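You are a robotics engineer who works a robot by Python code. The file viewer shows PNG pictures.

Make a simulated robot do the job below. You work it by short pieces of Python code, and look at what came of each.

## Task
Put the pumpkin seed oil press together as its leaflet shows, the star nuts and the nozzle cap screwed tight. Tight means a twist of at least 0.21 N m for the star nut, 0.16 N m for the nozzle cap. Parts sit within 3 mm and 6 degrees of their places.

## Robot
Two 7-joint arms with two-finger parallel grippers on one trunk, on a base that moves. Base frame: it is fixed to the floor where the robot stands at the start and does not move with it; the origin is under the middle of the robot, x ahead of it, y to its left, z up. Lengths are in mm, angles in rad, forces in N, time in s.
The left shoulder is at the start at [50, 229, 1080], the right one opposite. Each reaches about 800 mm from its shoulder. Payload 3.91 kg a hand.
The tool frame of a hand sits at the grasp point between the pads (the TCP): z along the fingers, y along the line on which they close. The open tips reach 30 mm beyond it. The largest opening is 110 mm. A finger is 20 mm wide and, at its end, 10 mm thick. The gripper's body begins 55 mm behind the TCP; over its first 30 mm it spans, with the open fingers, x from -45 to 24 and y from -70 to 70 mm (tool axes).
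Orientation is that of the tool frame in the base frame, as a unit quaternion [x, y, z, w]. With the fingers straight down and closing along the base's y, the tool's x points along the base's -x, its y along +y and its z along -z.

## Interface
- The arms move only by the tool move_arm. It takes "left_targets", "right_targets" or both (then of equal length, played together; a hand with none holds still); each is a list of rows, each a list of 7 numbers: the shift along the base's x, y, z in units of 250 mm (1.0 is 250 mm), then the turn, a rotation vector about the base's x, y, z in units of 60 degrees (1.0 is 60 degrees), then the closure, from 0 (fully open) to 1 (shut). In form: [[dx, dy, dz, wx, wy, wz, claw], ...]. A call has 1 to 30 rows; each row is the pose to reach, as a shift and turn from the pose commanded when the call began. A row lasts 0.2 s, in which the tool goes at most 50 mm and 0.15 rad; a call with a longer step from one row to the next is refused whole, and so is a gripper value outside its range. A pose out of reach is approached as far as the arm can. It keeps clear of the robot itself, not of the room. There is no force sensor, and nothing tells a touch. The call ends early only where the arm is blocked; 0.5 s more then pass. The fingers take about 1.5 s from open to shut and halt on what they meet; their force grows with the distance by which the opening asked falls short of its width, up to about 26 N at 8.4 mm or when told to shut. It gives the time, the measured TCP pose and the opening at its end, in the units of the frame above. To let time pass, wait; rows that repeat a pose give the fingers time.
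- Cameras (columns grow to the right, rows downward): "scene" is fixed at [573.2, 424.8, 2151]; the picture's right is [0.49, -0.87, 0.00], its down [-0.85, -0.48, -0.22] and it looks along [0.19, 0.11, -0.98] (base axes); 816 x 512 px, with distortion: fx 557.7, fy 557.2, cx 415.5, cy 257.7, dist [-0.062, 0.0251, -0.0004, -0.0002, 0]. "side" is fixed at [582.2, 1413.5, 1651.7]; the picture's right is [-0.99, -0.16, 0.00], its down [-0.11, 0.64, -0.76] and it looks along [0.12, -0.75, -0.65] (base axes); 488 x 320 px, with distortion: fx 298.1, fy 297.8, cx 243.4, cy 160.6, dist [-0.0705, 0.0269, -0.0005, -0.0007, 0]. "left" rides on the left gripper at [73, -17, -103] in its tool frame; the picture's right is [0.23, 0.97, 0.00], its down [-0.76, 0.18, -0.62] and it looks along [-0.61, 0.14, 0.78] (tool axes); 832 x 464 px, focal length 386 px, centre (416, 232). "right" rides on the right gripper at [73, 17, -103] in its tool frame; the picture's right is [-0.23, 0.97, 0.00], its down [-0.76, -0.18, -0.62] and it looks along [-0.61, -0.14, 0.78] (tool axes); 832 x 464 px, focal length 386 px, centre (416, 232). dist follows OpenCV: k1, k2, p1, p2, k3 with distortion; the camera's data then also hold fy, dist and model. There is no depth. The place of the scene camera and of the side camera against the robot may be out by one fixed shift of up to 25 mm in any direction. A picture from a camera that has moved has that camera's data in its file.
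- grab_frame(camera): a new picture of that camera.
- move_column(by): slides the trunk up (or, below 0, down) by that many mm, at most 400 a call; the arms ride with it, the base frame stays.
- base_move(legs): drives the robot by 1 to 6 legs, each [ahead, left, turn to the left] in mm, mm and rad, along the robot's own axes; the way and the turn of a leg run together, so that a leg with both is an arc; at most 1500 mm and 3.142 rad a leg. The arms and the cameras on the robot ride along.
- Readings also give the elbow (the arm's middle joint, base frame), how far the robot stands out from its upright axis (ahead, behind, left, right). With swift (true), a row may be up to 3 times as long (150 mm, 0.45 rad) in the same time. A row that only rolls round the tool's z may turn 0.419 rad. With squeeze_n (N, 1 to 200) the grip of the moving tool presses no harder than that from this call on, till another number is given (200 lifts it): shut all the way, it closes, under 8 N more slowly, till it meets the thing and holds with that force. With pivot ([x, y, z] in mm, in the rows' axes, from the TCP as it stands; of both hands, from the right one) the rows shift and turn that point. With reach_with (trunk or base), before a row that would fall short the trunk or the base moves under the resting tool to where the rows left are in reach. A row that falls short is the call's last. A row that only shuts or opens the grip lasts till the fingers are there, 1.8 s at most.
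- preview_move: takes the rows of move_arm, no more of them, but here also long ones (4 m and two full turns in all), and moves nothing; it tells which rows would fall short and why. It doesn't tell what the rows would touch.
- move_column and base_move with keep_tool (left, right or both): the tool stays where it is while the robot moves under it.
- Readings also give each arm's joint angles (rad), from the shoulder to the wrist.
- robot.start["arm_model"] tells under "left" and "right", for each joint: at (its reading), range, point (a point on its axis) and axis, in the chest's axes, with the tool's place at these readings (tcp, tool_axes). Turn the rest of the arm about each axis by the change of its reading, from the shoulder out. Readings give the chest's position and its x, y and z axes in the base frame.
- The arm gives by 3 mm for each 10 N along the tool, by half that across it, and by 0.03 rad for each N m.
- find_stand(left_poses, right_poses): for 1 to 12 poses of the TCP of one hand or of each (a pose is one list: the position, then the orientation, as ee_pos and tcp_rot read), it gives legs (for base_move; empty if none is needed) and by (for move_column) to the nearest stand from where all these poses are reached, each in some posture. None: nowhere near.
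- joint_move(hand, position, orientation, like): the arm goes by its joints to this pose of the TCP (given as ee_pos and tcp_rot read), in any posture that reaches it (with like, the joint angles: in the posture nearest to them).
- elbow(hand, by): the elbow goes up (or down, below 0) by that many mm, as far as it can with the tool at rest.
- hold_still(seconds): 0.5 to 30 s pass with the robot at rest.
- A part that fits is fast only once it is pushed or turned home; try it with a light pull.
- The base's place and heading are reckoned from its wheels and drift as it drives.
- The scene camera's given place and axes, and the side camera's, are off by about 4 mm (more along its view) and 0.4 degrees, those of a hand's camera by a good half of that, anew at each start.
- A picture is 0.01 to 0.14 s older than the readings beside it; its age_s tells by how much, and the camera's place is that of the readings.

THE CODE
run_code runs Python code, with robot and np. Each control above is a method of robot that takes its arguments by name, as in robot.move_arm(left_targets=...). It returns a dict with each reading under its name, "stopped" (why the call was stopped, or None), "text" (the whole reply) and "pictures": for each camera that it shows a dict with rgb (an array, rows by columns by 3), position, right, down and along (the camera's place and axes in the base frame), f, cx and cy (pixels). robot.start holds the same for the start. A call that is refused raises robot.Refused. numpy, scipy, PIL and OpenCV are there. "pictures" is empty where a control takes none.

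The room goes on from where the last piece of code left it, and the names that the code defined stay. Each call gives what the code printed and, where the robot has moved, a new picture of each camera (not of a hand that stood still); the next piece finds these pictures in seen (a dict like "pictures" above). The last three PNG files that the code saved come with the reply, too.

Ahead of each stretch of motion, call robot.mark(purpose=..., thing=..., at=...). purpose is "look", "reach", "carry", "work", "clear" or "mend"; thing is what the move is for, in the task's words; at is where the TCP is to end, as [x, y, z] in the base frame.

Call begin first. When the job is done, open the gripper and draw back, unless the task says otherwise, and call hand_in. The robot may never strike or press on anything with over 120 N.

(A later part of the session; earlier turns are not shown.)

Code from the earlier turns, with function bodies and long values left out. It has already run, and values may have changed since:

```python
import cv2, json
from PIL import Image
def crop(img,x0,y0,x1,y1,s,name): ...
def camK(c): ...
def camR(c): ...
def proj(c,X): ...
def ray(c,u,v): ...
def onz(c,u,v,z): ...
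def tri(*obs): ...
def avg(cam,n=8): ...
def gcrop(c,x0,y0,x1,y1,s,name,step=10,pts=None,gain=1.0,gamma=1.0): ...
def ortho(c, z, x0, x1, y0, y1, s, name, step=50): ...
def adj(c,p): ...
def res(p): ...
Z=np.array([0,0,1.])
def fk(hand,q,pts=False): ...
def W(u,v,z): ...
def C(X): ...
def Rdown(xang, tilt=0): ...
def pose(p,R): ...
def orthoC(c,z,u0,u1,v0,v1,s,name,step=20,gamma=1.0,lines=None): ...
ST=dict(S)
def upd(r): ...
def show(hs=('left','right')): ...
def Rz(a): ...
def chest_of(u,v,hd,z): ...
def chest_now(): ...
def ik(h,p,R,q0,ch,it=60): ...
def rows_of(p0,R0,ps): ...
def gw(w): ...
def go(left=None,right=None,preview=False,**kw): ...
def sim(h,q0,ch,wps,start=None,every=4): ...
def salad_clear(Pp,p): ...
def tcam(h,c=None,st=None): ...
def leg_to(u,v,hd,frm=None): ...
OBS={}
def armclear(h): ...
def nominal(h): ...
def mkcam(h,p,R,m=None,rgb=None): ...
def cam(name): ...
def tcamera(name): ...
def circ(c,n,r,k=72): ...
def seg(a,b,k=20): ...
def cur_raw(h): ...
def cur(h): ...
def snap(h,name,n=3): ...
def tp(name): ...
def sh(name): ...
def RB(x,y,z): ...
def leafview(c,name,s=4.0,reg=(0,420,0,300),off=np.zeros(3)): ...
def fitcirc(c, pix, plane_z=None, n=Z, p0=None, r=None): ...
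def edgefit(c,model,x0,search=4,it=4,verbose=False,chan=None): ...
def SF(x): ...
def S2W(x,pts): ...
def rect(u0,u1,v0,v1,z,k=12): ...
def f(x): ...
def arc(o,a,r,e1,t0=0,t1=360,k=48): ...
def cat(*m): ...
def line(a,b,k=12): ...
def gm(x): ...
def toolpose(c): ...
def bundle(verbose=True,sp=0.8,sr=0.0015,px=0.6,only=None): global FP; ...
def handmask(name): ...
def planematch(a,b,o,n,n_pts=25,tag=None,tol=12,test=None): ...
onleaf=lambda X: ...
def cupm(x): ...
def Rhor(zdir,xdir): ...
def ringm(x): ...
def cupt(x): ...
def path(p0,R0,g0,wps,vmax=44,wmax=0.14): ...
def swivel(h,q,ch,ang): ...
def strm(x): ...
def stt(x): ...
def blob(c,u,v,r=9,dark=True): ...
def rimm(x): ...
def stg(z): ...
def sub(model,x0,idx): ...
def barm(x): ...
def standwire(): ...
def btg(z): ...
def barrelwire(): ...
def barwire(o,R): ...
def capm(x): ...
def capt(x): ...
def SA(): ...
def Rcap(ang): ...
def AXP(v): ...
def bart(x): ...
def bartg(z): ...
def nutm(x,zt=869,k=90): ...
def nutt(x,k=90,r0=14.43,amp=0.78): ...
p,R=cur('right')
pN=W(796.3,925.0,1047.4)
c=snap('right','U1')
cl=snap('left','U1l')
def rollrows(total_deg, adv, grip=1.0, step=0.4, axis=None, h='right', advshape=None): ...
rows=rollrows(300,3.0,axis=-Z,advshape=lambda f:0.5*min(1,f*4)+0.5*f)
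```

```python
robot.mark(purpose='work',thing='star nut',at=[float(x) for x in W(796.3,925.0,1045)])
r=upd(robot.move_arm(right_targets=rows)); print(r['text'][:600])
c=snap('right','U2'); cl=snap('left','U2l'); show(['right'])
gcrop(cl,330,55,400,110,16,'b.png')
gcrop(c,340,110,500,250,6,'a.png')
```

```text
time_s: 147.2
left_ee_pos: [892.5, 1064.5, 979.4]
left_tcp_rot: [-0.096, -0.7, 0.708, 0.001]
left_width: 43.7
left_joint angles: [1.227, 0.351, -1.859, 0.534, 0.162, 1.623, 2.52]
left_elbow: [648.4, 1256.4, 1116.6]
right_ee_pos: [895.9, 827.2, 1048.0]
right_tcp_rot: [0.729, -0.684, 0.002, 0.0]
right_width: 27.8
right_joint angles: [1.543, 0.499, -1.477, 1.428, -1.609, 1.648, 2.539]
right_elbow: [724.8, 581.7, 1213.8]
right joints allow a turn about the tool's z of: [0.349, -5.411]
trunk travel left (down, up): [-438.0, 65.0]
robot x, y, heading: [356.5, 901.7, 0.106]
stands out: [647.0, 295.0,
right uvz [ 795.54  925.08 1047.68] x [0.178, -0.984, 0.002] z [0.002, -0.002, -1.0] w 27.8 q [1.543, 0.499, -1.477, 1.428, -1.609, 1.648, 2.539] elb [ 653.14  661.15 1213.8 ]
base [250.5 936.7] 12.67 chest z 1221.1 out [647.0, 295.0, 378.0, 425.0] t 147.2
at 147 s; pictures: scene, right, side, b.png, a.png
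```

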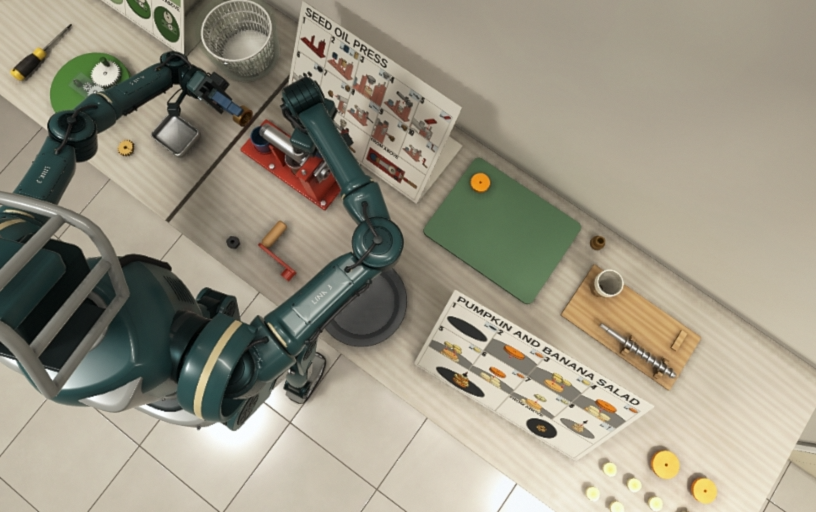

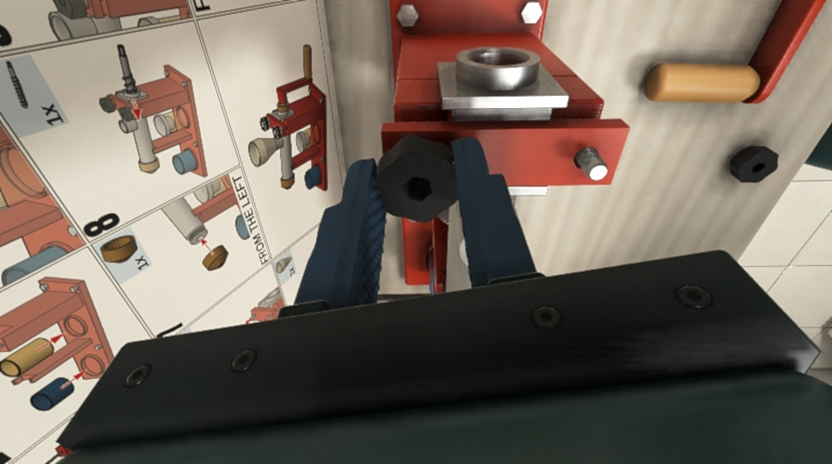

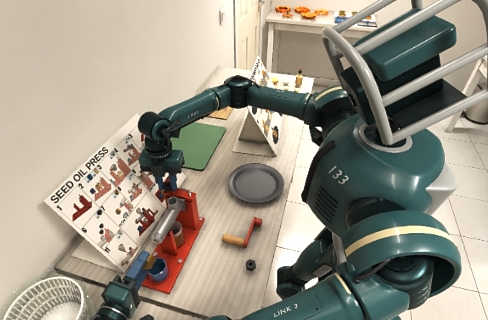

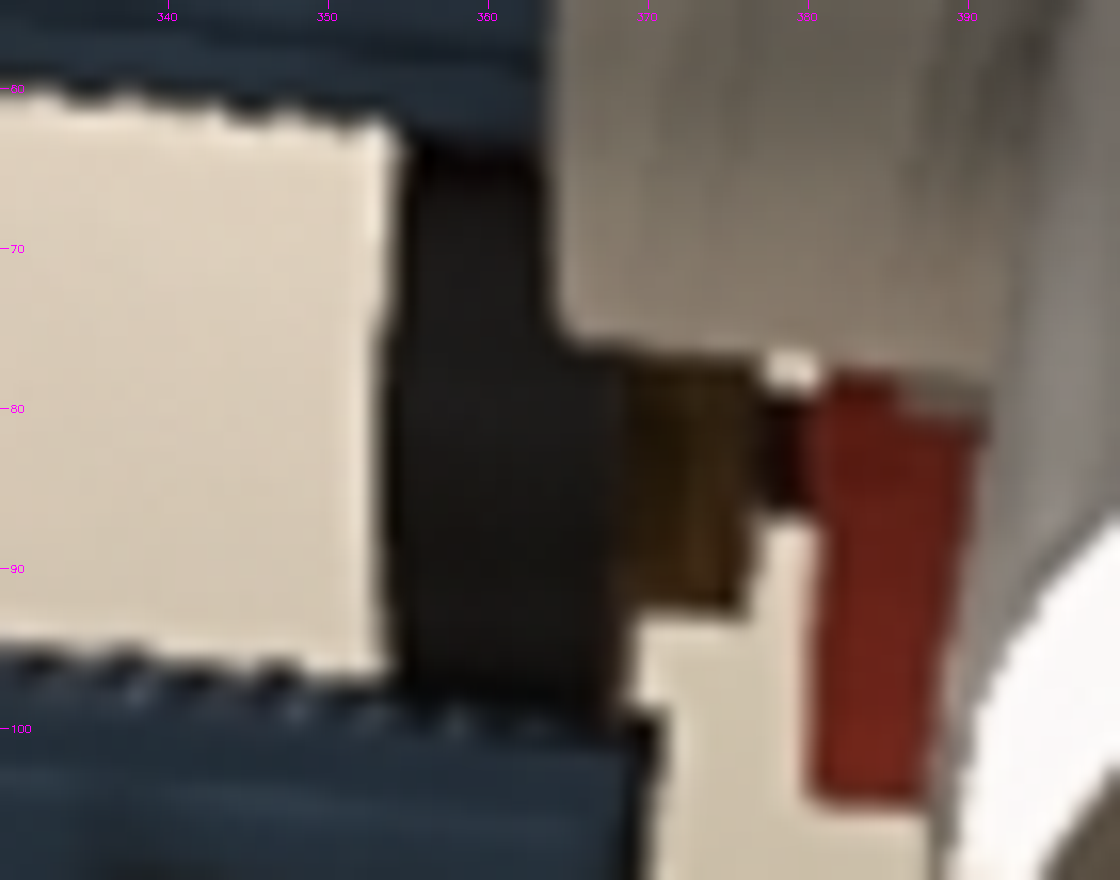

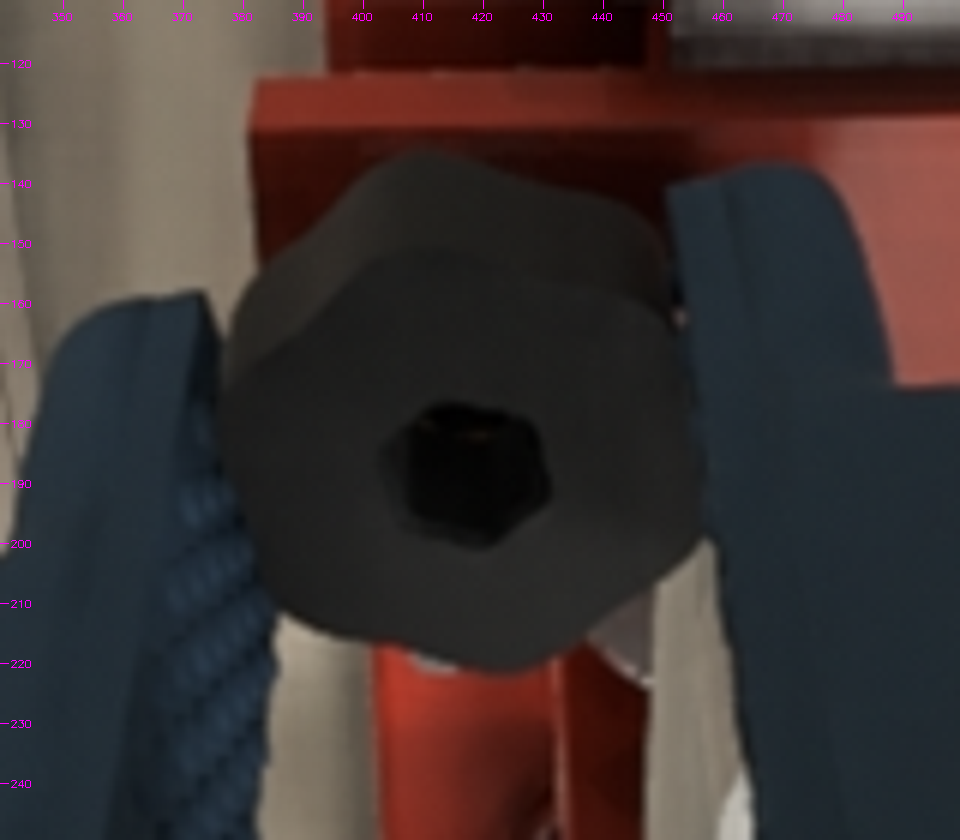

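```python
def roll_prof(T,step=0.41):
    n=int(np.ceil(abs(T)/step-0.95)); st=np.array([0.5]+[1.]*max(n,0)+[0.45]); return np.cumsum(st)/st.sum()
def stroke_rows(z,back_deg,fwd_deg,adv,open_w,lift=0.,shift=np.zeros(3)):
    g=gw(open_w); rows=[[0,0,0,0,0,0,g]]; B=np.radians(back_deg); F=np.radians(fwd_deg)
    for f in roll_prof(B): rows.append(list(np.r_[(-z*lift+shift)*f/250,-z*B*f/(np.pi/3),g]))
    rows.append(rows[-1][:6]+[1.])
    if fwd_deg:
        for f in roll_prof(F): rows.append(list(np.r_[(z*(adv*f-lift)+shift)/250,z*(F*f-B)/(np.pi/3),1.]))
    return [[float(x) for x in r] for r in rows]
rows=stroke_rows(-Z,300,300,1.1,41,lift=2.0); print(len(rows))
r=upd(robot.move_arm(right_targets=rows[:16])); show(['right'])
c=snap('right','U3'); gcrop(c,340,110,500,250,6,'a.png')
fw=[[float(x) for x in np.r_[-Z*1.1*f/250,-Z*np.radians(300)*f/(np.pi/3),1.]] for f in roll_prof(np.radians(300))]
if abs(ST['right_width']-27.8)<0.8:
    r=upd(robot.move_arm(right_targets=fw))
    c=snap('right','U4'); cl=snap('left','U4l'); show(['right'])
    gcrop(cl,330,55,400,110,16,'b.png')
    gcrop(c,340,110,500,250,6,'c.png')
```

```text
30
right uvz [ 795.07  924.01 1046.9 ] x [-0.765, -0.644, -0.006] z [0.006, 0.002, -1.0] w 27.8 q [1.548, 0.504, -1.487, 1.435, -1.604, 1.635, -2.691] elb [ 655.1   661.58 1220.  ]
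base [250.51 936.6 ] 12.67 chest z 1221.1 out [648.0, 295.0, 378.0, 427.0] t 151.7
right uvz [ 795.08  924.55 1045.93] x [0.168, -0.986, -0.004] z [0.001, 0.004, -1.0] w 28.1 q [1.552, 0.504, -1.487, 1.431, -1.597, 1.637, 2.55] elb [ 652.82  659.5  1215.4 ]
base [250.5 936.7] 12.67 chest z 1219.1 out [648.0, 295.0, 380.0, 427.0] t 155.0
at 155 s; pictures: scene, side, a.png, b.png, c.png
```

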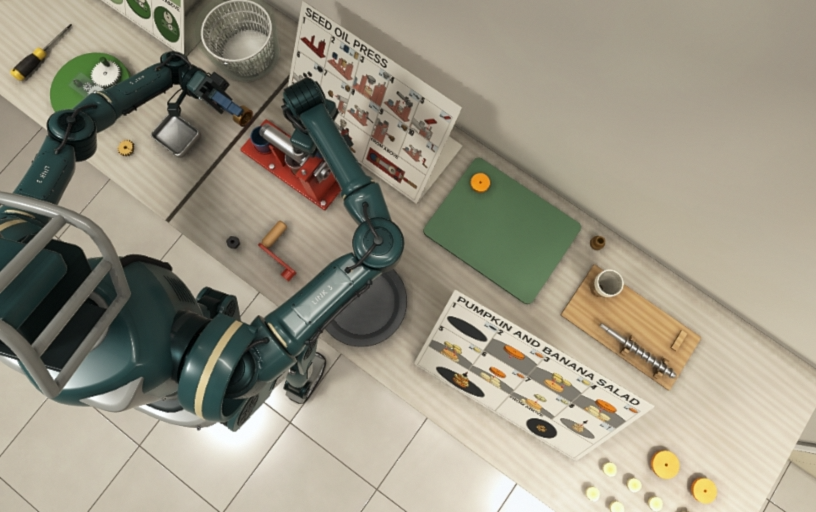

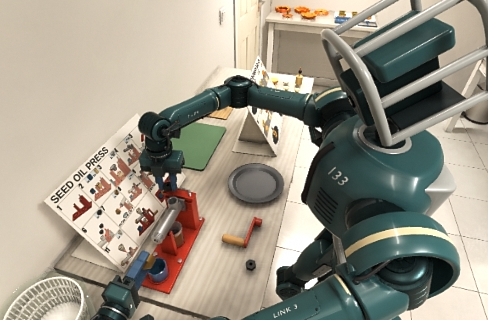

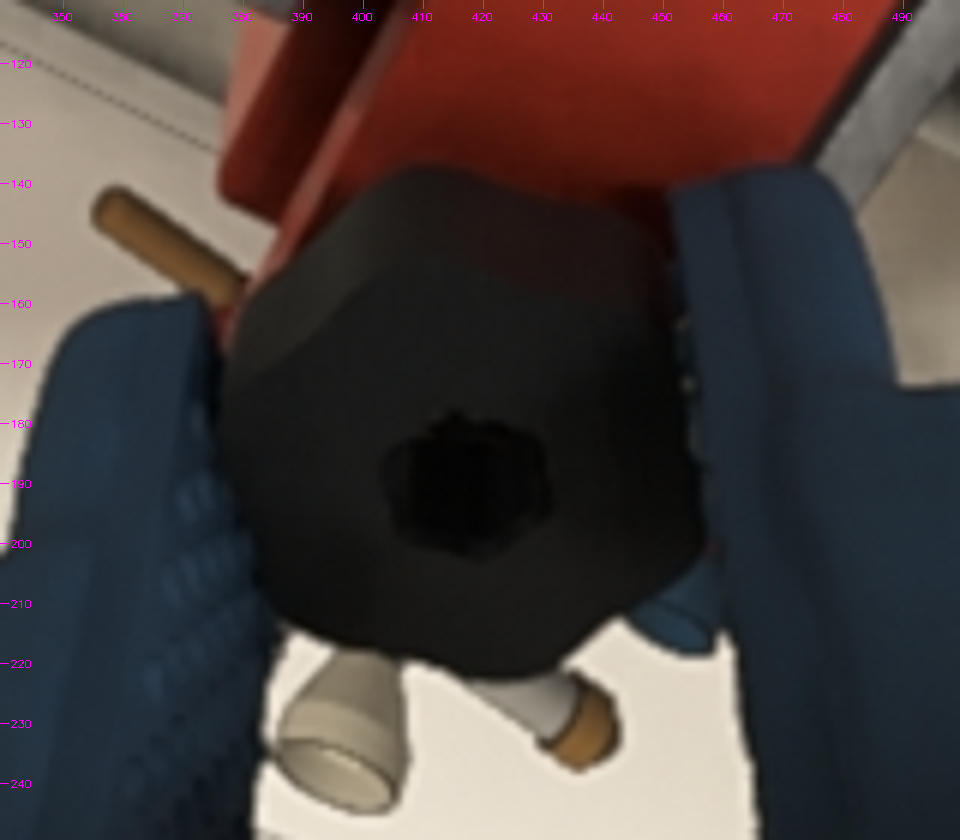

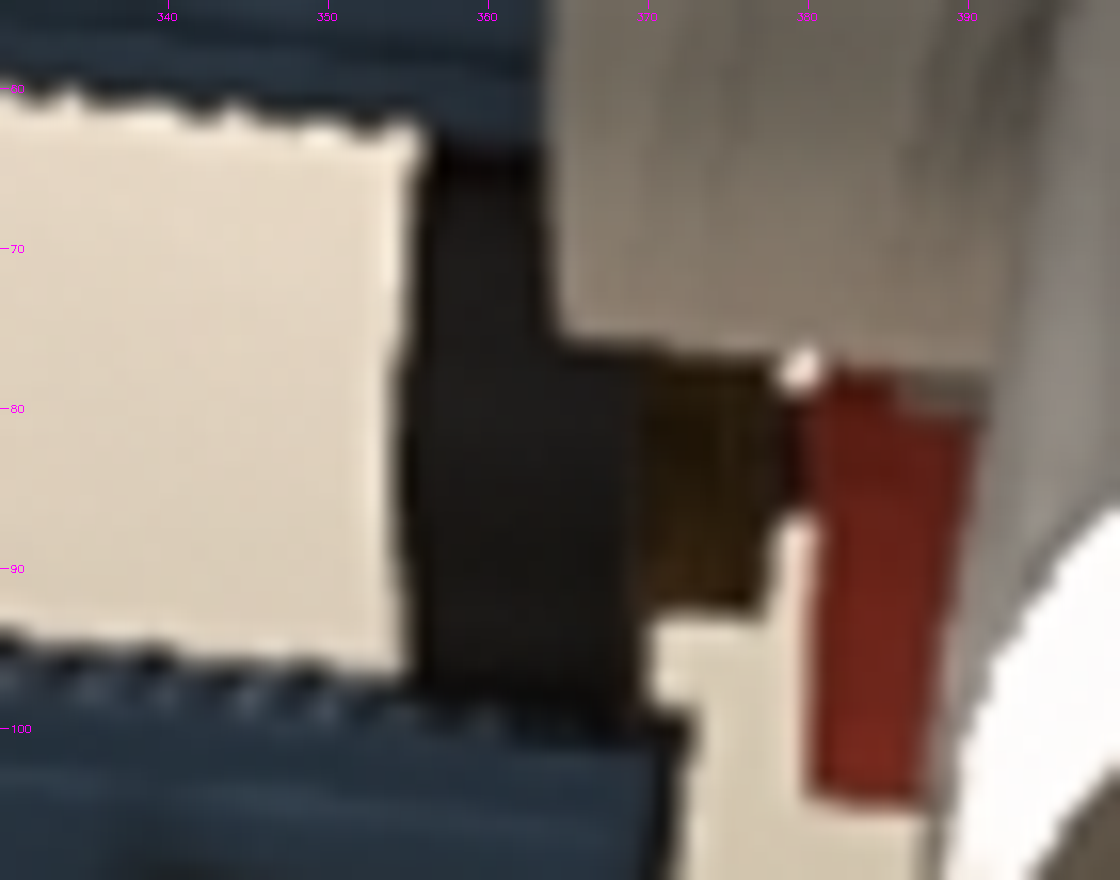

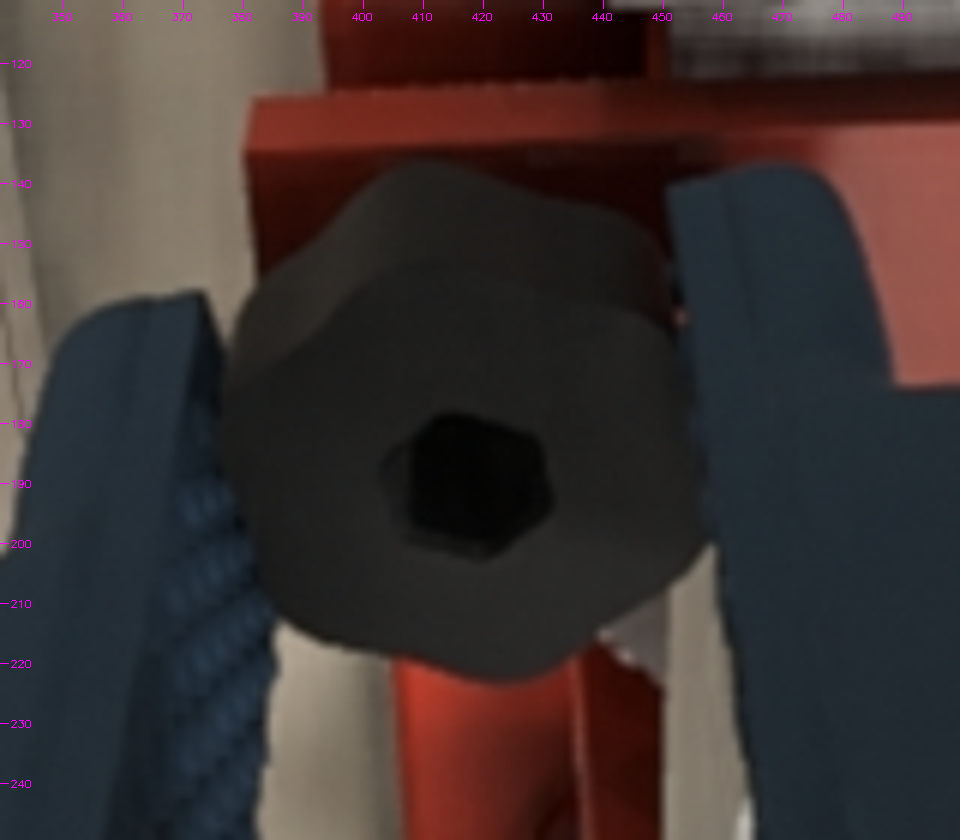

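```python
cl=cam('U4l'); print(C(cl['position']))
for z in (1008.5,1010.5,1012.5,1014.5):
    print(z,proj(cl,W(796,924.5,z)),proj(cl,W(796,924.5+12.5,z)),proj(cl,W(788,924.5,z)))
for nm in ['U0l','U1l','U2l','U4l']:
    im=OBS[nm]['rgb'].astype(float)
    print(nm,np.round(im[90:92,368:386].mean(0)[:,1]).astype(int))
```

```text
[ 692.02 1264.3   988.43]
1008.5 [[382.92  84.29]] [[381.84  88.89]] [[383.31  74.63]]
1010.5 [[380.59  84.06]] [[379.44  88.66]] [[380.94  74.4 ]]
1012.5 [[378.26  83.84]] [[377.04  88.43]] [[378.57  74.17]]
1014.5 [[375.92  83.61]] [[374.63  88.2 ]] [[376.21  73.94]]
U0l [ 62  62  57  88 173 204 201 200 200 200 204 202 130  48  26  30  30  31]
U1l [ 42  42  40  40  44  45  43 102 198 207 207 206 117  35  25  28  29  29]
U2l [ 32  34  34  33  34  40  38  29  68 148 203 202 152  66  29  33  33  32]
U4l [ 22  33  34  36  36  32  34  30  28  53 138 208 152  60  30  34  35  34]
at 155 s; pictures: none, as the robot has not moved
```

```python
def nutfit(nm):
    x,e,ok=edgefit(tcamera(nm),nutt,[0.6,-0.15,15.5,0.],search=4); return np.round([x[0],x[1],x[2],np.degrees(x[3])],2),round(e,2),round(ok,2)
for k in range(2):
    rows=stroke_rows(-Z,300,300,1.05,41,lift=0.3)
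    r=upd(robot.move_arm(right_targets=rows))
    c=snap('right',f'U{5+k}'); cl=snap('left',f'U{5+k}l'); show(['right'])
    im=cl['rgb'].astype(float); print(np.round(im[90:92,368:386].mean(0)[:,1]).astype(int))
    if r.get('stopped') or ST['right_width']>28.6: break
gcrop(cl,330,55,400,110,16,'b.png')
gcrop(c,340,110,500,250,6,'c.png')
for nm in ['U1','U2','U3','U4','U5','U6']:
    if nm in OBS: print(nm,nutfit(nm))
```

```text
right uvz [ 795.37  924.85 1044.37] x [0.17, -0.985, -0.005] z [0.004, 0.006, -1.0] w 28.1 q [1.541, 0.506, -1.475, 1.435, -1.609, 1.641, 2.548] elb [ 652.77  660.81 1210.2 ]
base [250.5 936.7] 12.67 chest z 1219.2 out [648.0, 295.0, 381.0, 427.0] t 162.4
[18 18 24 32 31 30 30 23 28 28 38 62 62 36 30 32 33 33]
right uvz [ 795.8   925.18 1043.76] x [0.166, -0.986, -0.001] z [0.002, 0.002, -1.0] w 28.1 q [1.546, 0.503, -1.492, 1.433, -1.602, 1.632, 2.553] elb [ 652.85  659.31 1217.9 ]
base [250.5 936.7] 12.67 chest z 1221.3 out [648.0, 295.0, 378.0, 426.0] t 169.7
[18 17 19 30 32 31 29 19 20 28 25 32 49 35 30 32 32 32]
U1 (array([ 0.69, -0.16, 16.28,  0.44]), np.float64(0.2), np.float64(0.86))
U2 (array([ 0.98,  0.04, 15.56,  0.3 ]), np.float64(0.2), np.float64(0.92))
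U3 (array([-0.19, -0.21, 16.11,  0.84]), np.float64(0.23), np.float64(0.82))
U4 (array([ 0.25, -0.01, 15.47,  1.05]), np.float64(0.22), np.float64(0.9))
U5 (array([ 0.57,  0.05, 15.08,  0.99]), np.float64(0.24), np.float64(0.88))
U6 (array([ 0.55, -0.  , 15.54,  1.31]), np.float64(0.24), np.float64(0.93))
at 170 s; pictures: scene, side, b.png, c.png
```

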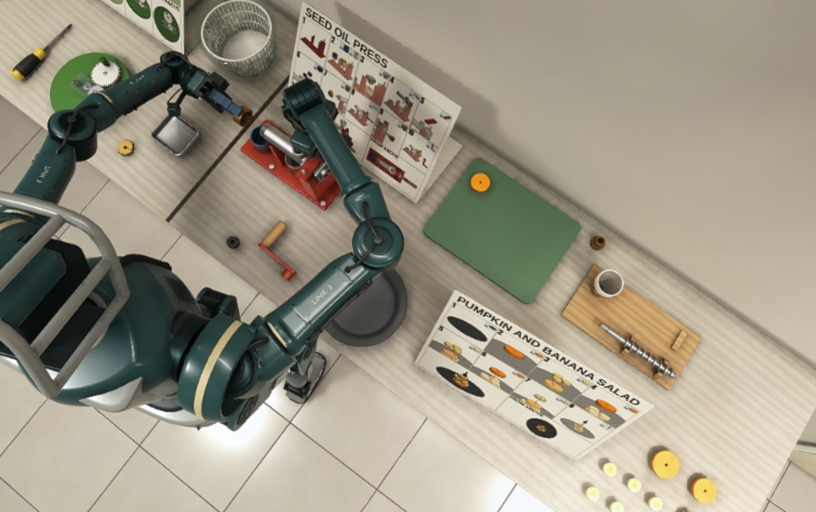

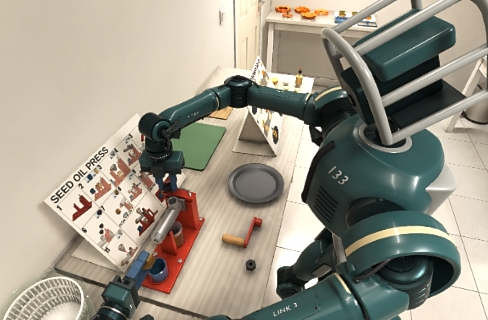

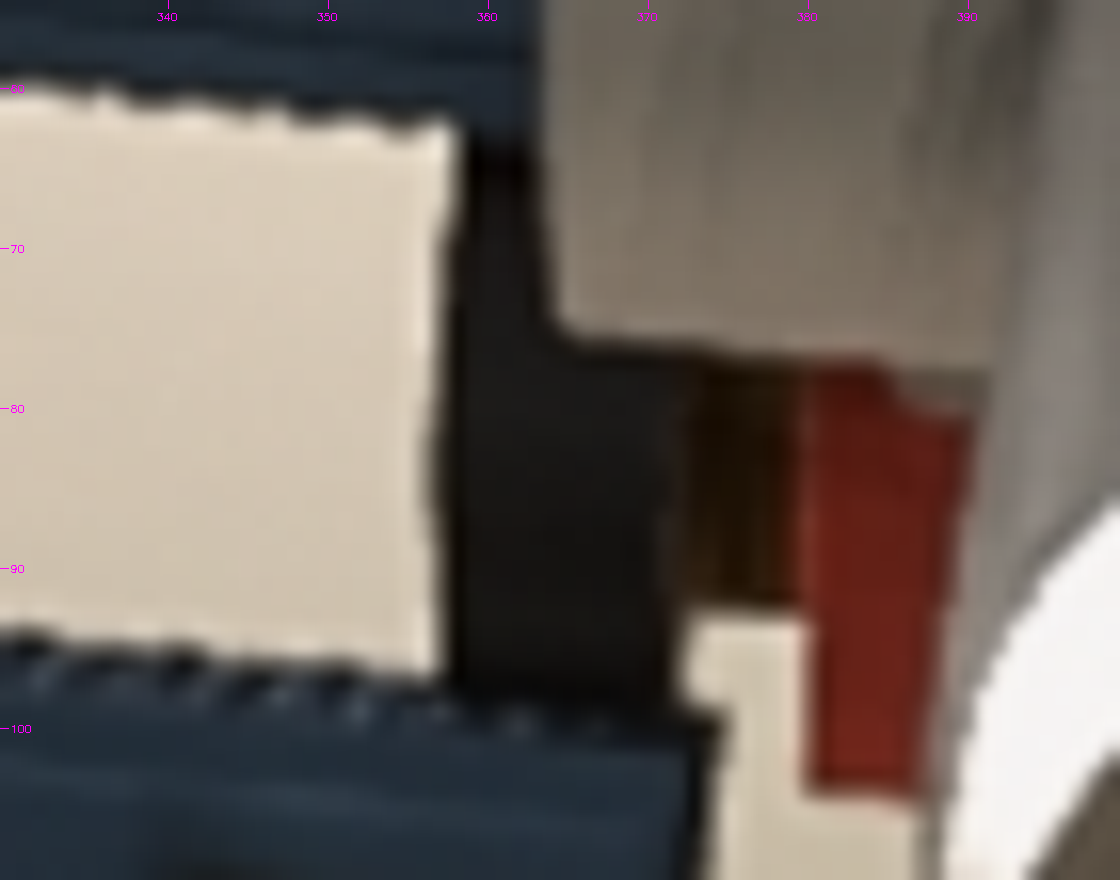

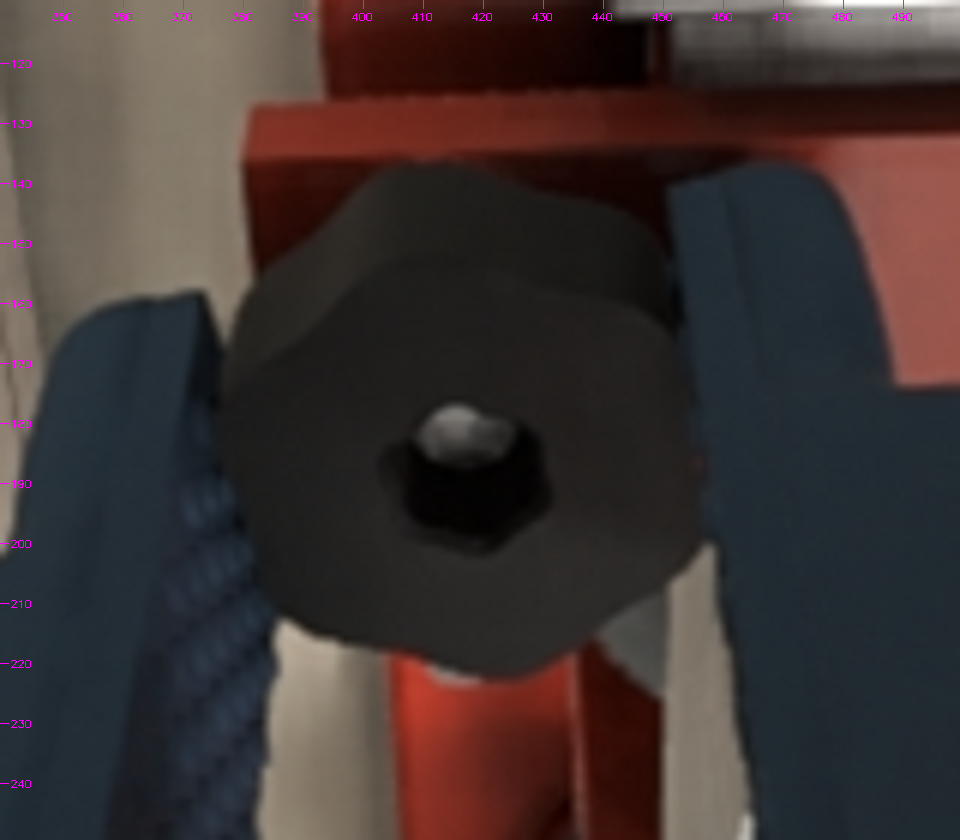

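```python
def turn(h,z,deg,adv,step=0.41):
    rows=[[float(x) for x in np.r_[z*adv*f/250,z*np.radians(deg)*f/(np.pi/3),1.]] for f in roll_prof(np.radians(deg),step)]
    return upd(robot.move_arm(**{h+'_targets':rows}))
r=upd(robot.move_arm(right_targets=stroke_rows(-Z,300,130,0.45,41,lift=0.5))); tot=130; k=7
while True:
    c=snap('right',f'U{k}'); nf=nutfit(f'U{k}'); print(tot,ST['right_width'],ST['right_joint angles'][6],nf); k+=1
    if r.get('stopped') or ST['right_width']>28.5 or abs(nf[0][3])>4 or tot>=305: break
    r=turn('right',-Z,44,0.15,0.3); tot+=44
cl=snap('left',f'U{k-1}l'); show(['right'])
gcrop(cl,330,55,400,110,16,'b.png')
gcrop(c,340,110,500,250,6,'c.png')
```

```text
130 28.1 -0.421 (array([ 0.72, -0.11, 15.48,  2.35]), np.float64(0.24), np.float64(0.76))
174 28.1 0.347 (array([ 0.21, -0.1 , 16.09,  1.72]), np.float64(0.22), np.float64(0.93))
218 28.1 1.115 (array([ 0.3 , -0.07, 15.96,  1.03]), np.float64(0.2), np.float64(0.99))
262 28.1 1.883 (array([ 0.5 , -0.03, 15.6 ,  1.79]), np.float64(0.25), np.float64(0.84))
306 28.1 2.649 (array([ 0.37, -0.05, 15.91,  1.87]), np.float64(0.04), np.float64(0.96))
right uvz [ 795.35  924.51 1042.97] x [0.07, -0.998, -0.004] z [0.003, 0.004, -1.0] w 28.1 q [1.531, 0.504, -1.473, 1.435, -1.618, 1.639, 2.649] elb [ 653.69  659.   1213.9 ]
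base [250.51 936.6 ] 12.67 chest z 1220.5 out [648.0, 295.0, 378.0, 427.0] t 180.1
at 180 s; pictures: scene, right, side, b.png, c.png
```

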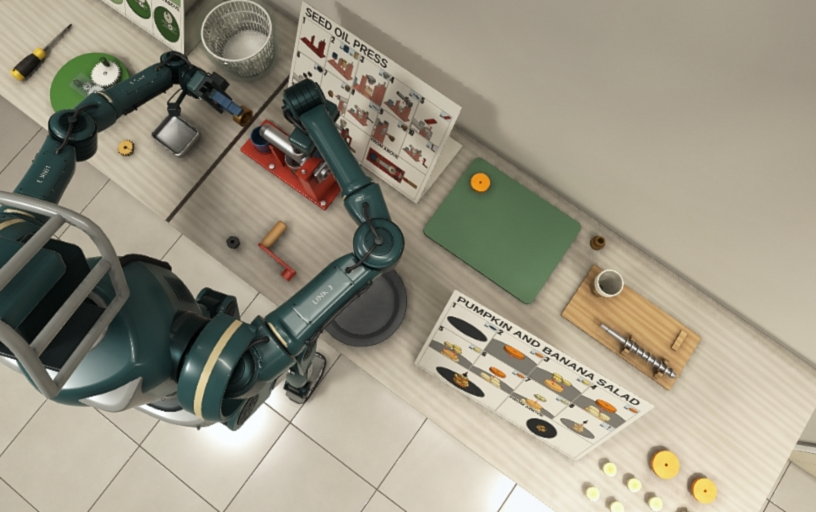

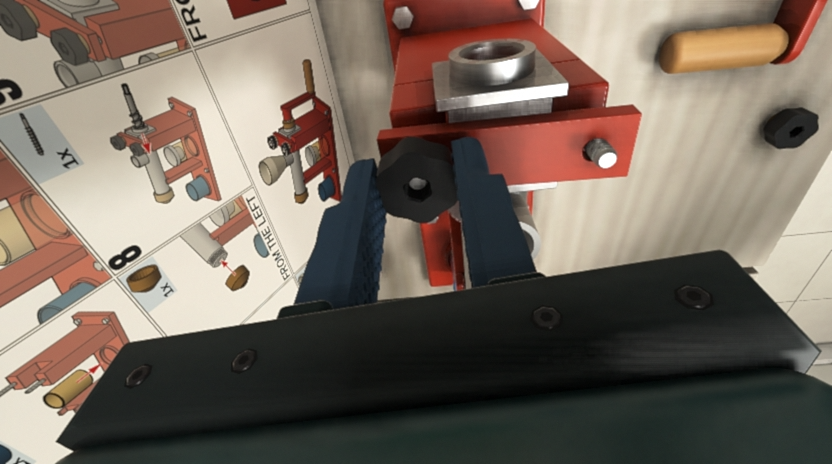

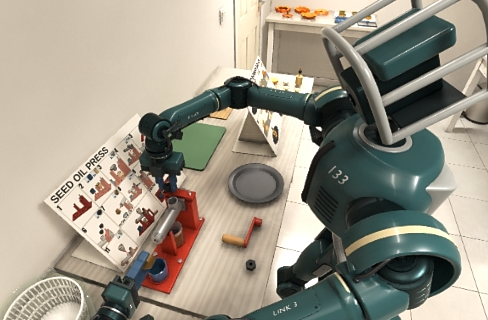

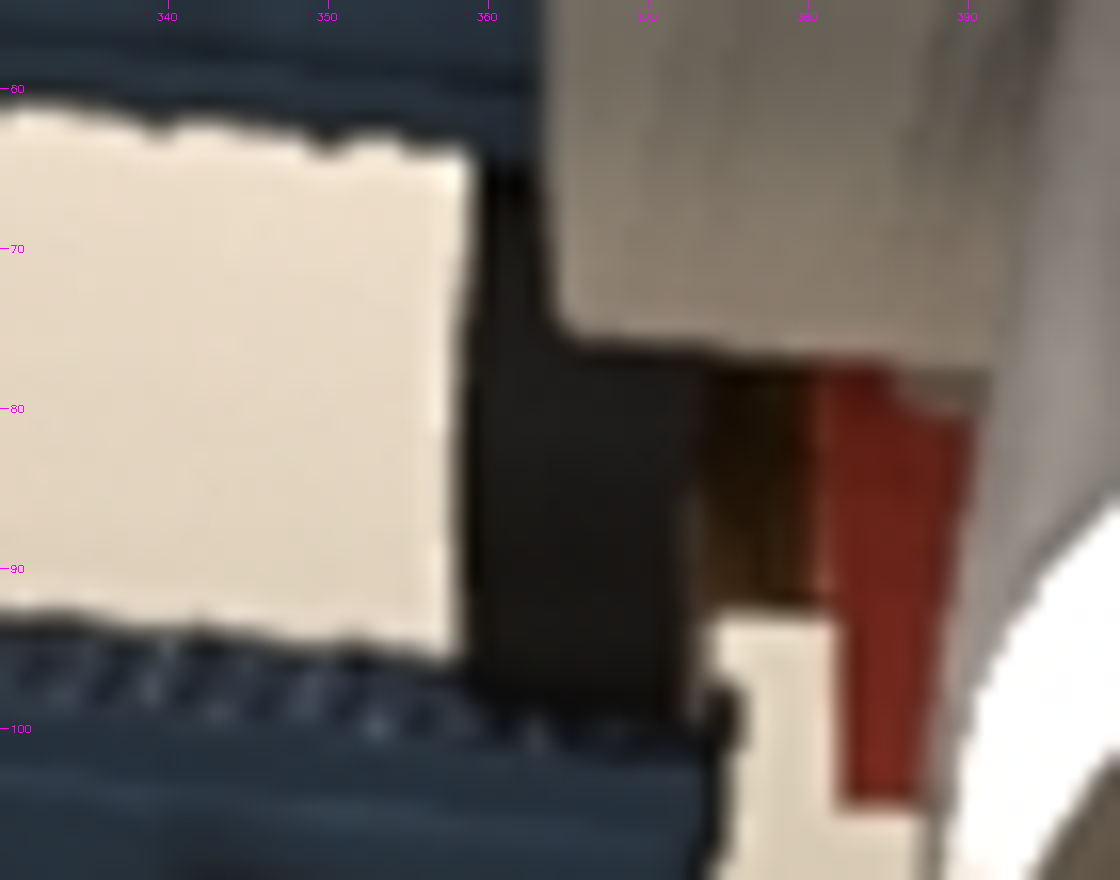

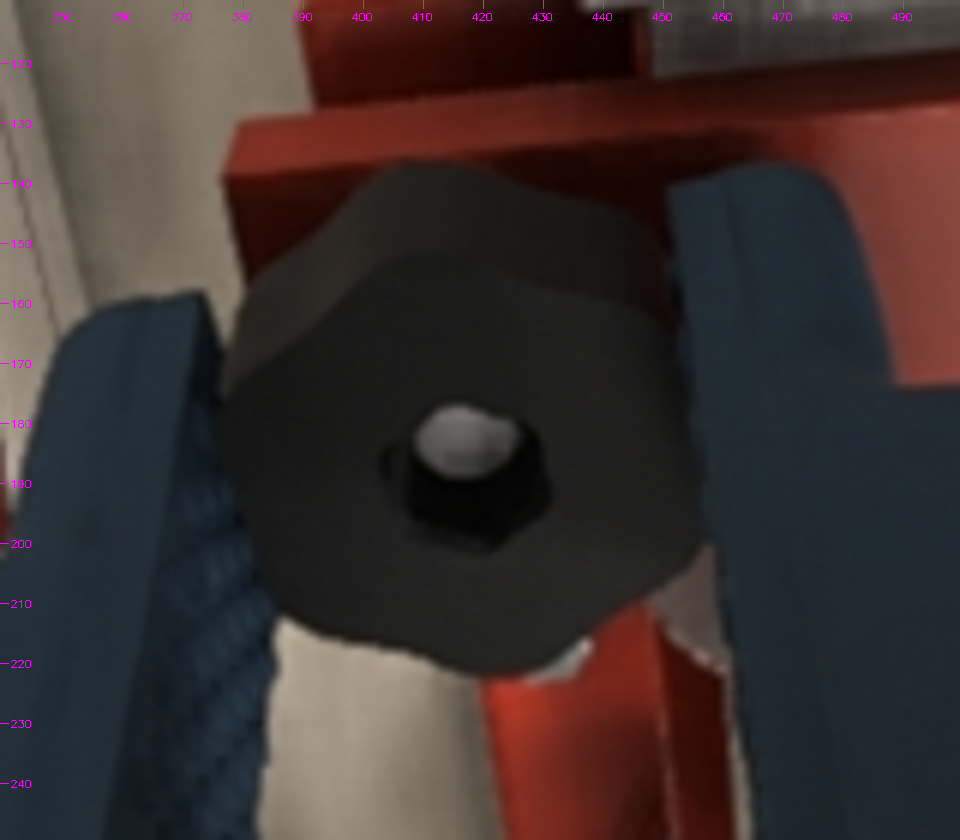

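```python
a=gcrop(OBS['U6l'],350,0,440,120,6,'a.png',gamma=0.8); b=gcrop(OBS['U11l'],350,0,440,120,6,'a.png',gamma=0.8)
Image.fromarray(np.hstack([a,b])).save('a.png')
gcrop(OBS['U6'],370,20,660,220,4,'b.png',gamma=0.8); gcrop(OBS['U11'],370,20,660,220,4,'c.png',gamma=0.8)
```

```text
at 180 s; pictures: a.png, b.png, c.png
```

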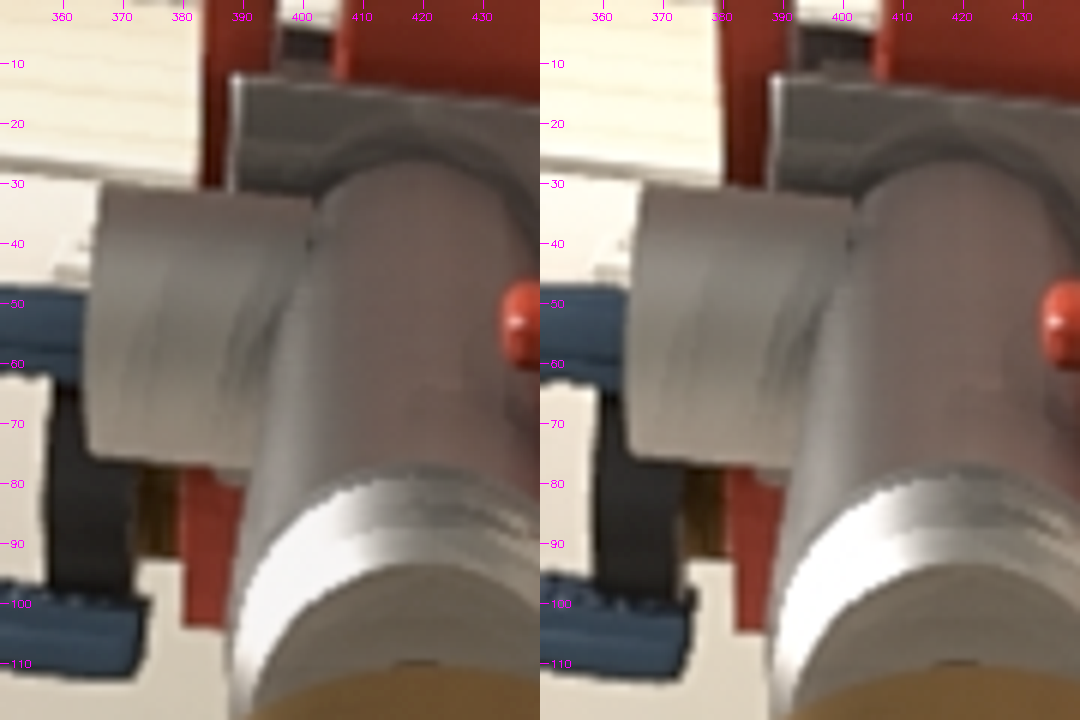

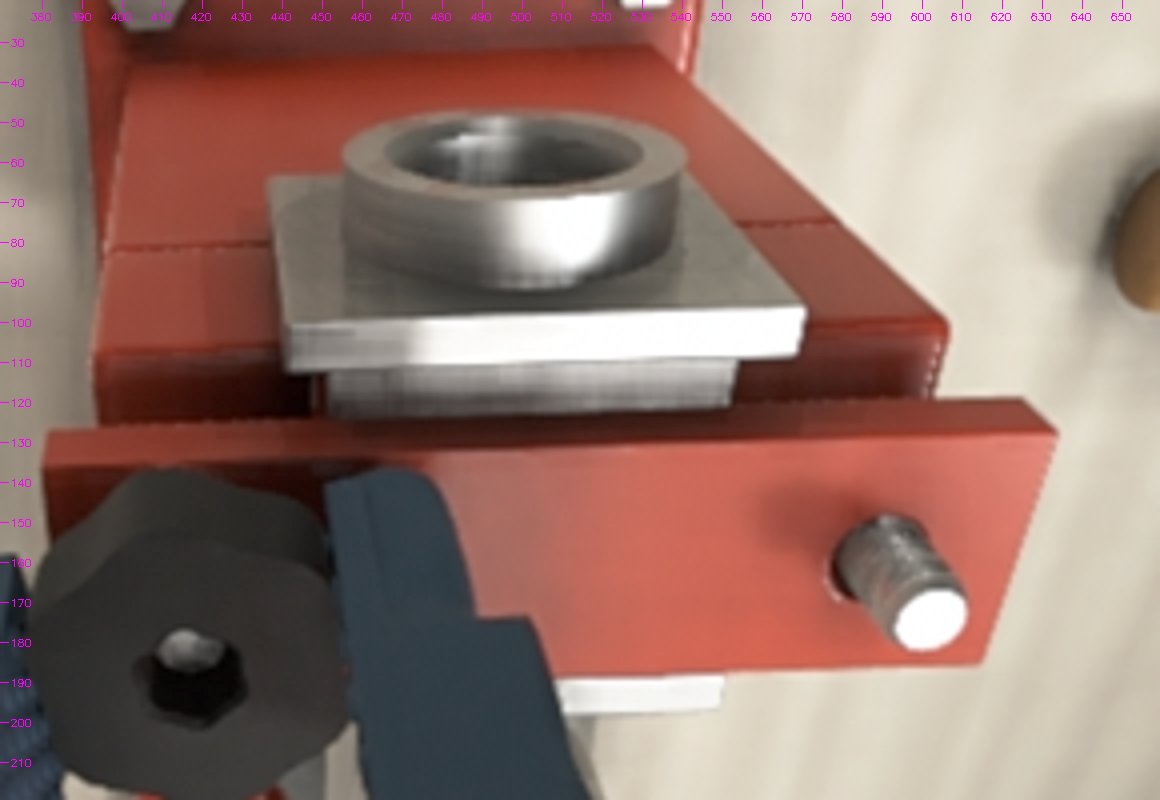

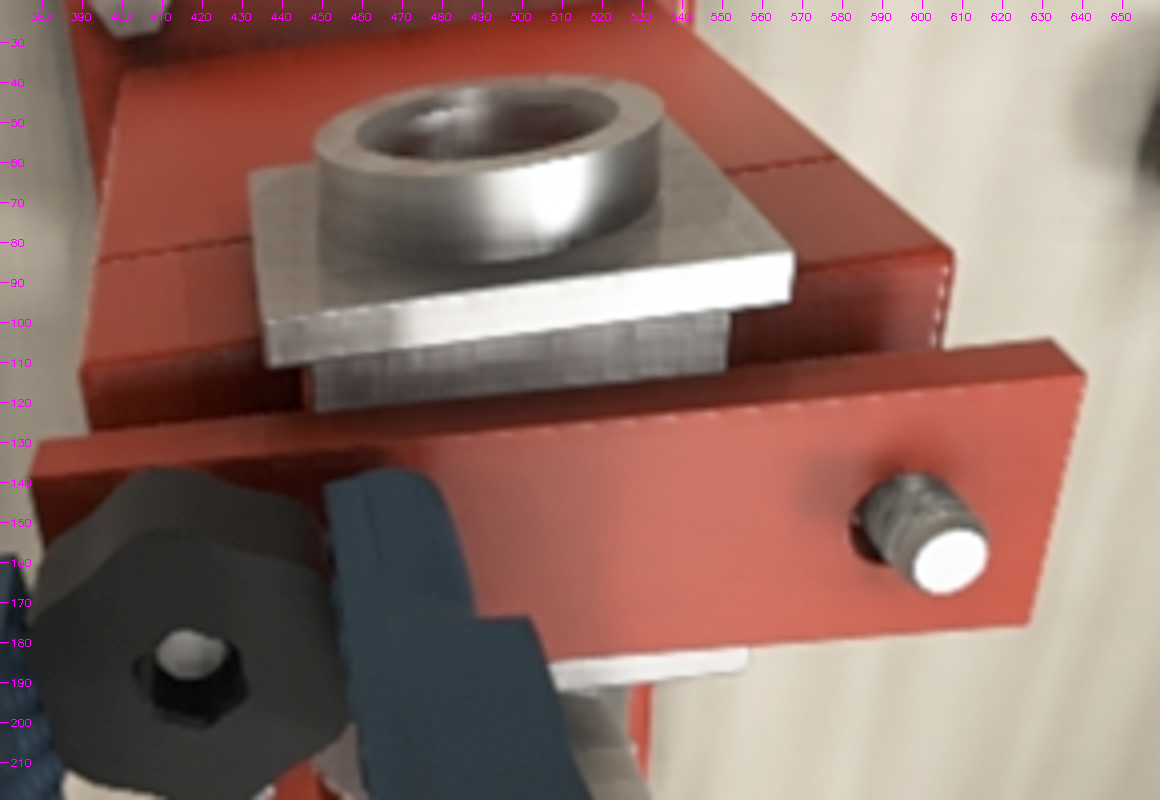

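```python
ims=[]
for nm in ['U7','U8','U9','U10','U11']:
    ims.append(cv2.resize(OBS[nm]['rgb'][0:330,200:700],(600,396),interpolation=cv2.INTER_CUBIC))
ims.append(np.zeros_like(ims[0]))
Image.fromarray(np.vstack([np.hstack(ims[:2]),np.hstack(ims[2:4]),np.hstack(ims[4:])])).save('a.png')
for nm in ['U4l','U5l','U6l','U11l']:
    im=OBS[nm]['rgb'].astype(float)
    print(nm,'front',np.round(im[2:5,376:400].mean(0)[:,1]).astype(int))
    print(nm,'back ',np.round(im[99:103,376:390].mean(0)[:,1]).astype(int))
cl=cam('U11l')
for z in (1007,1008,1010): print(z,proj(cl,W(727.4,937.5,z)),proj(cl,W(802,937.5,z)))
```

```text
U4l front [238 238 238 237 236 239 240 207  96  27  30  30  30  29  28  28  28  28  28  44 107 146 156 167]
U4l back  [200 200 206 204 109  36  37  39  40  40  40  59 102 133]
U5l front [226 226 226 226 226 226 224 174  74  24  29  29  28  27  26  26  27  27  26  46 101 128 131 142]
U5l back  [196 191 197 195 102  34  36  38  38  38  38  57  98 122]
U6l front [226 227 226 226 227 230 225 147  52  24  29  29  28  27  27  26  27  27  25  45 100 133 140 143]
U6l back  [193 195 196 193  99  34  36  37  37  38  38  59 102 124]
U11l front [245 249 245 129  33  31  33  33  33  33  32  31  32  30  31  45  81 126 132 129 133 140 151 157]
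U11l back  [141 212 210 206 212 209 108  38  40  42  41  62 106 134]
1007 [[386.47  -7.44]] [[382.36  95.79]]
1008 [[385.09  -7.59]] [[381.17  95.68]]
1010 [[382.33  -7.89]] [[378.79  95.45]]
at 180 s; pictures: a.png
```

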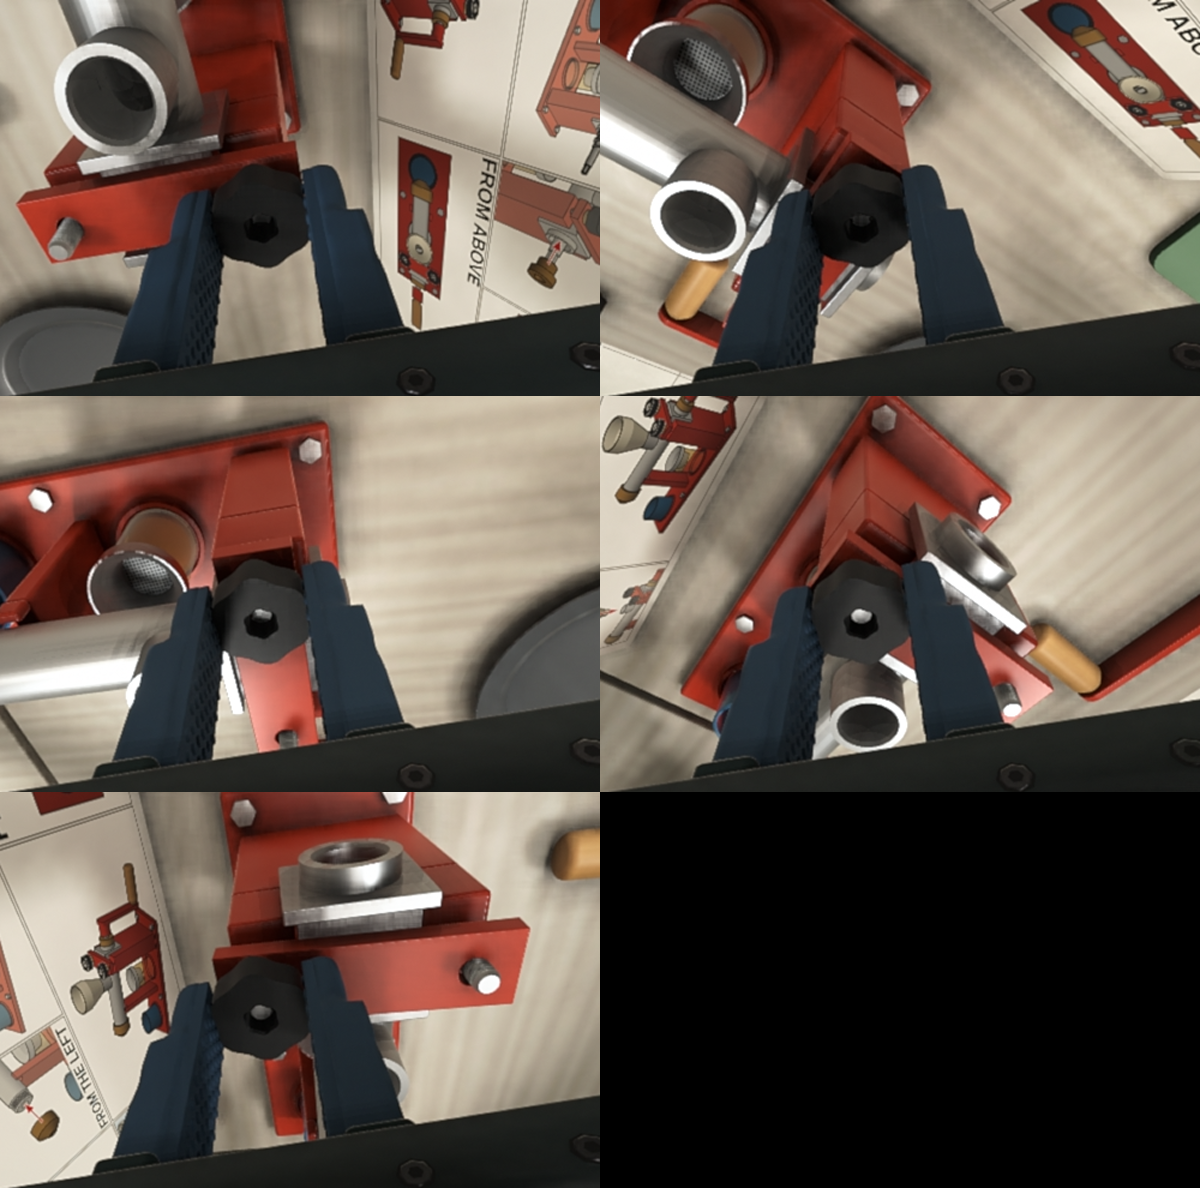

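```python
for nm in ['U2','U4','U6','U11']:
    c=cam(nm); uv=proj(c,W(520.1,1016.3,869))[0]; print(nm,uv)
c=cam('U11'); uv=proj(c,W(520.1,1016.3,869))[0]
t=np.linspace(0,2*np.pi,60); r_=14.43+0.78*np.cos(6*(t-np.radians(55.5)))
pts=proj(c,np.array([W(520.1+a*np.cos(b),1016.3+a*np.sin(b),869) for a,b in zip(r_,t)]))
gcrop(c,750,90,832,170,10,'a.png',pts=pts,gamma=0.6)
c=cam('U6'); pts=proj(c,np.array([W(520.1+a*np.cos(b),1016.3+a*np.sin(b),869) for a,b in zip(r_,t)]))
gcrop(c,720,110,802,190,10,'b.png',pts=pts,gamma=0.6)
```

```text
U2 [761.32 164.44]
U4 [764.28 161.07]
U6 [768.52 162.03]
U11 [797.28 130.32]
at 180 s; pictures: a.png, b.png
```

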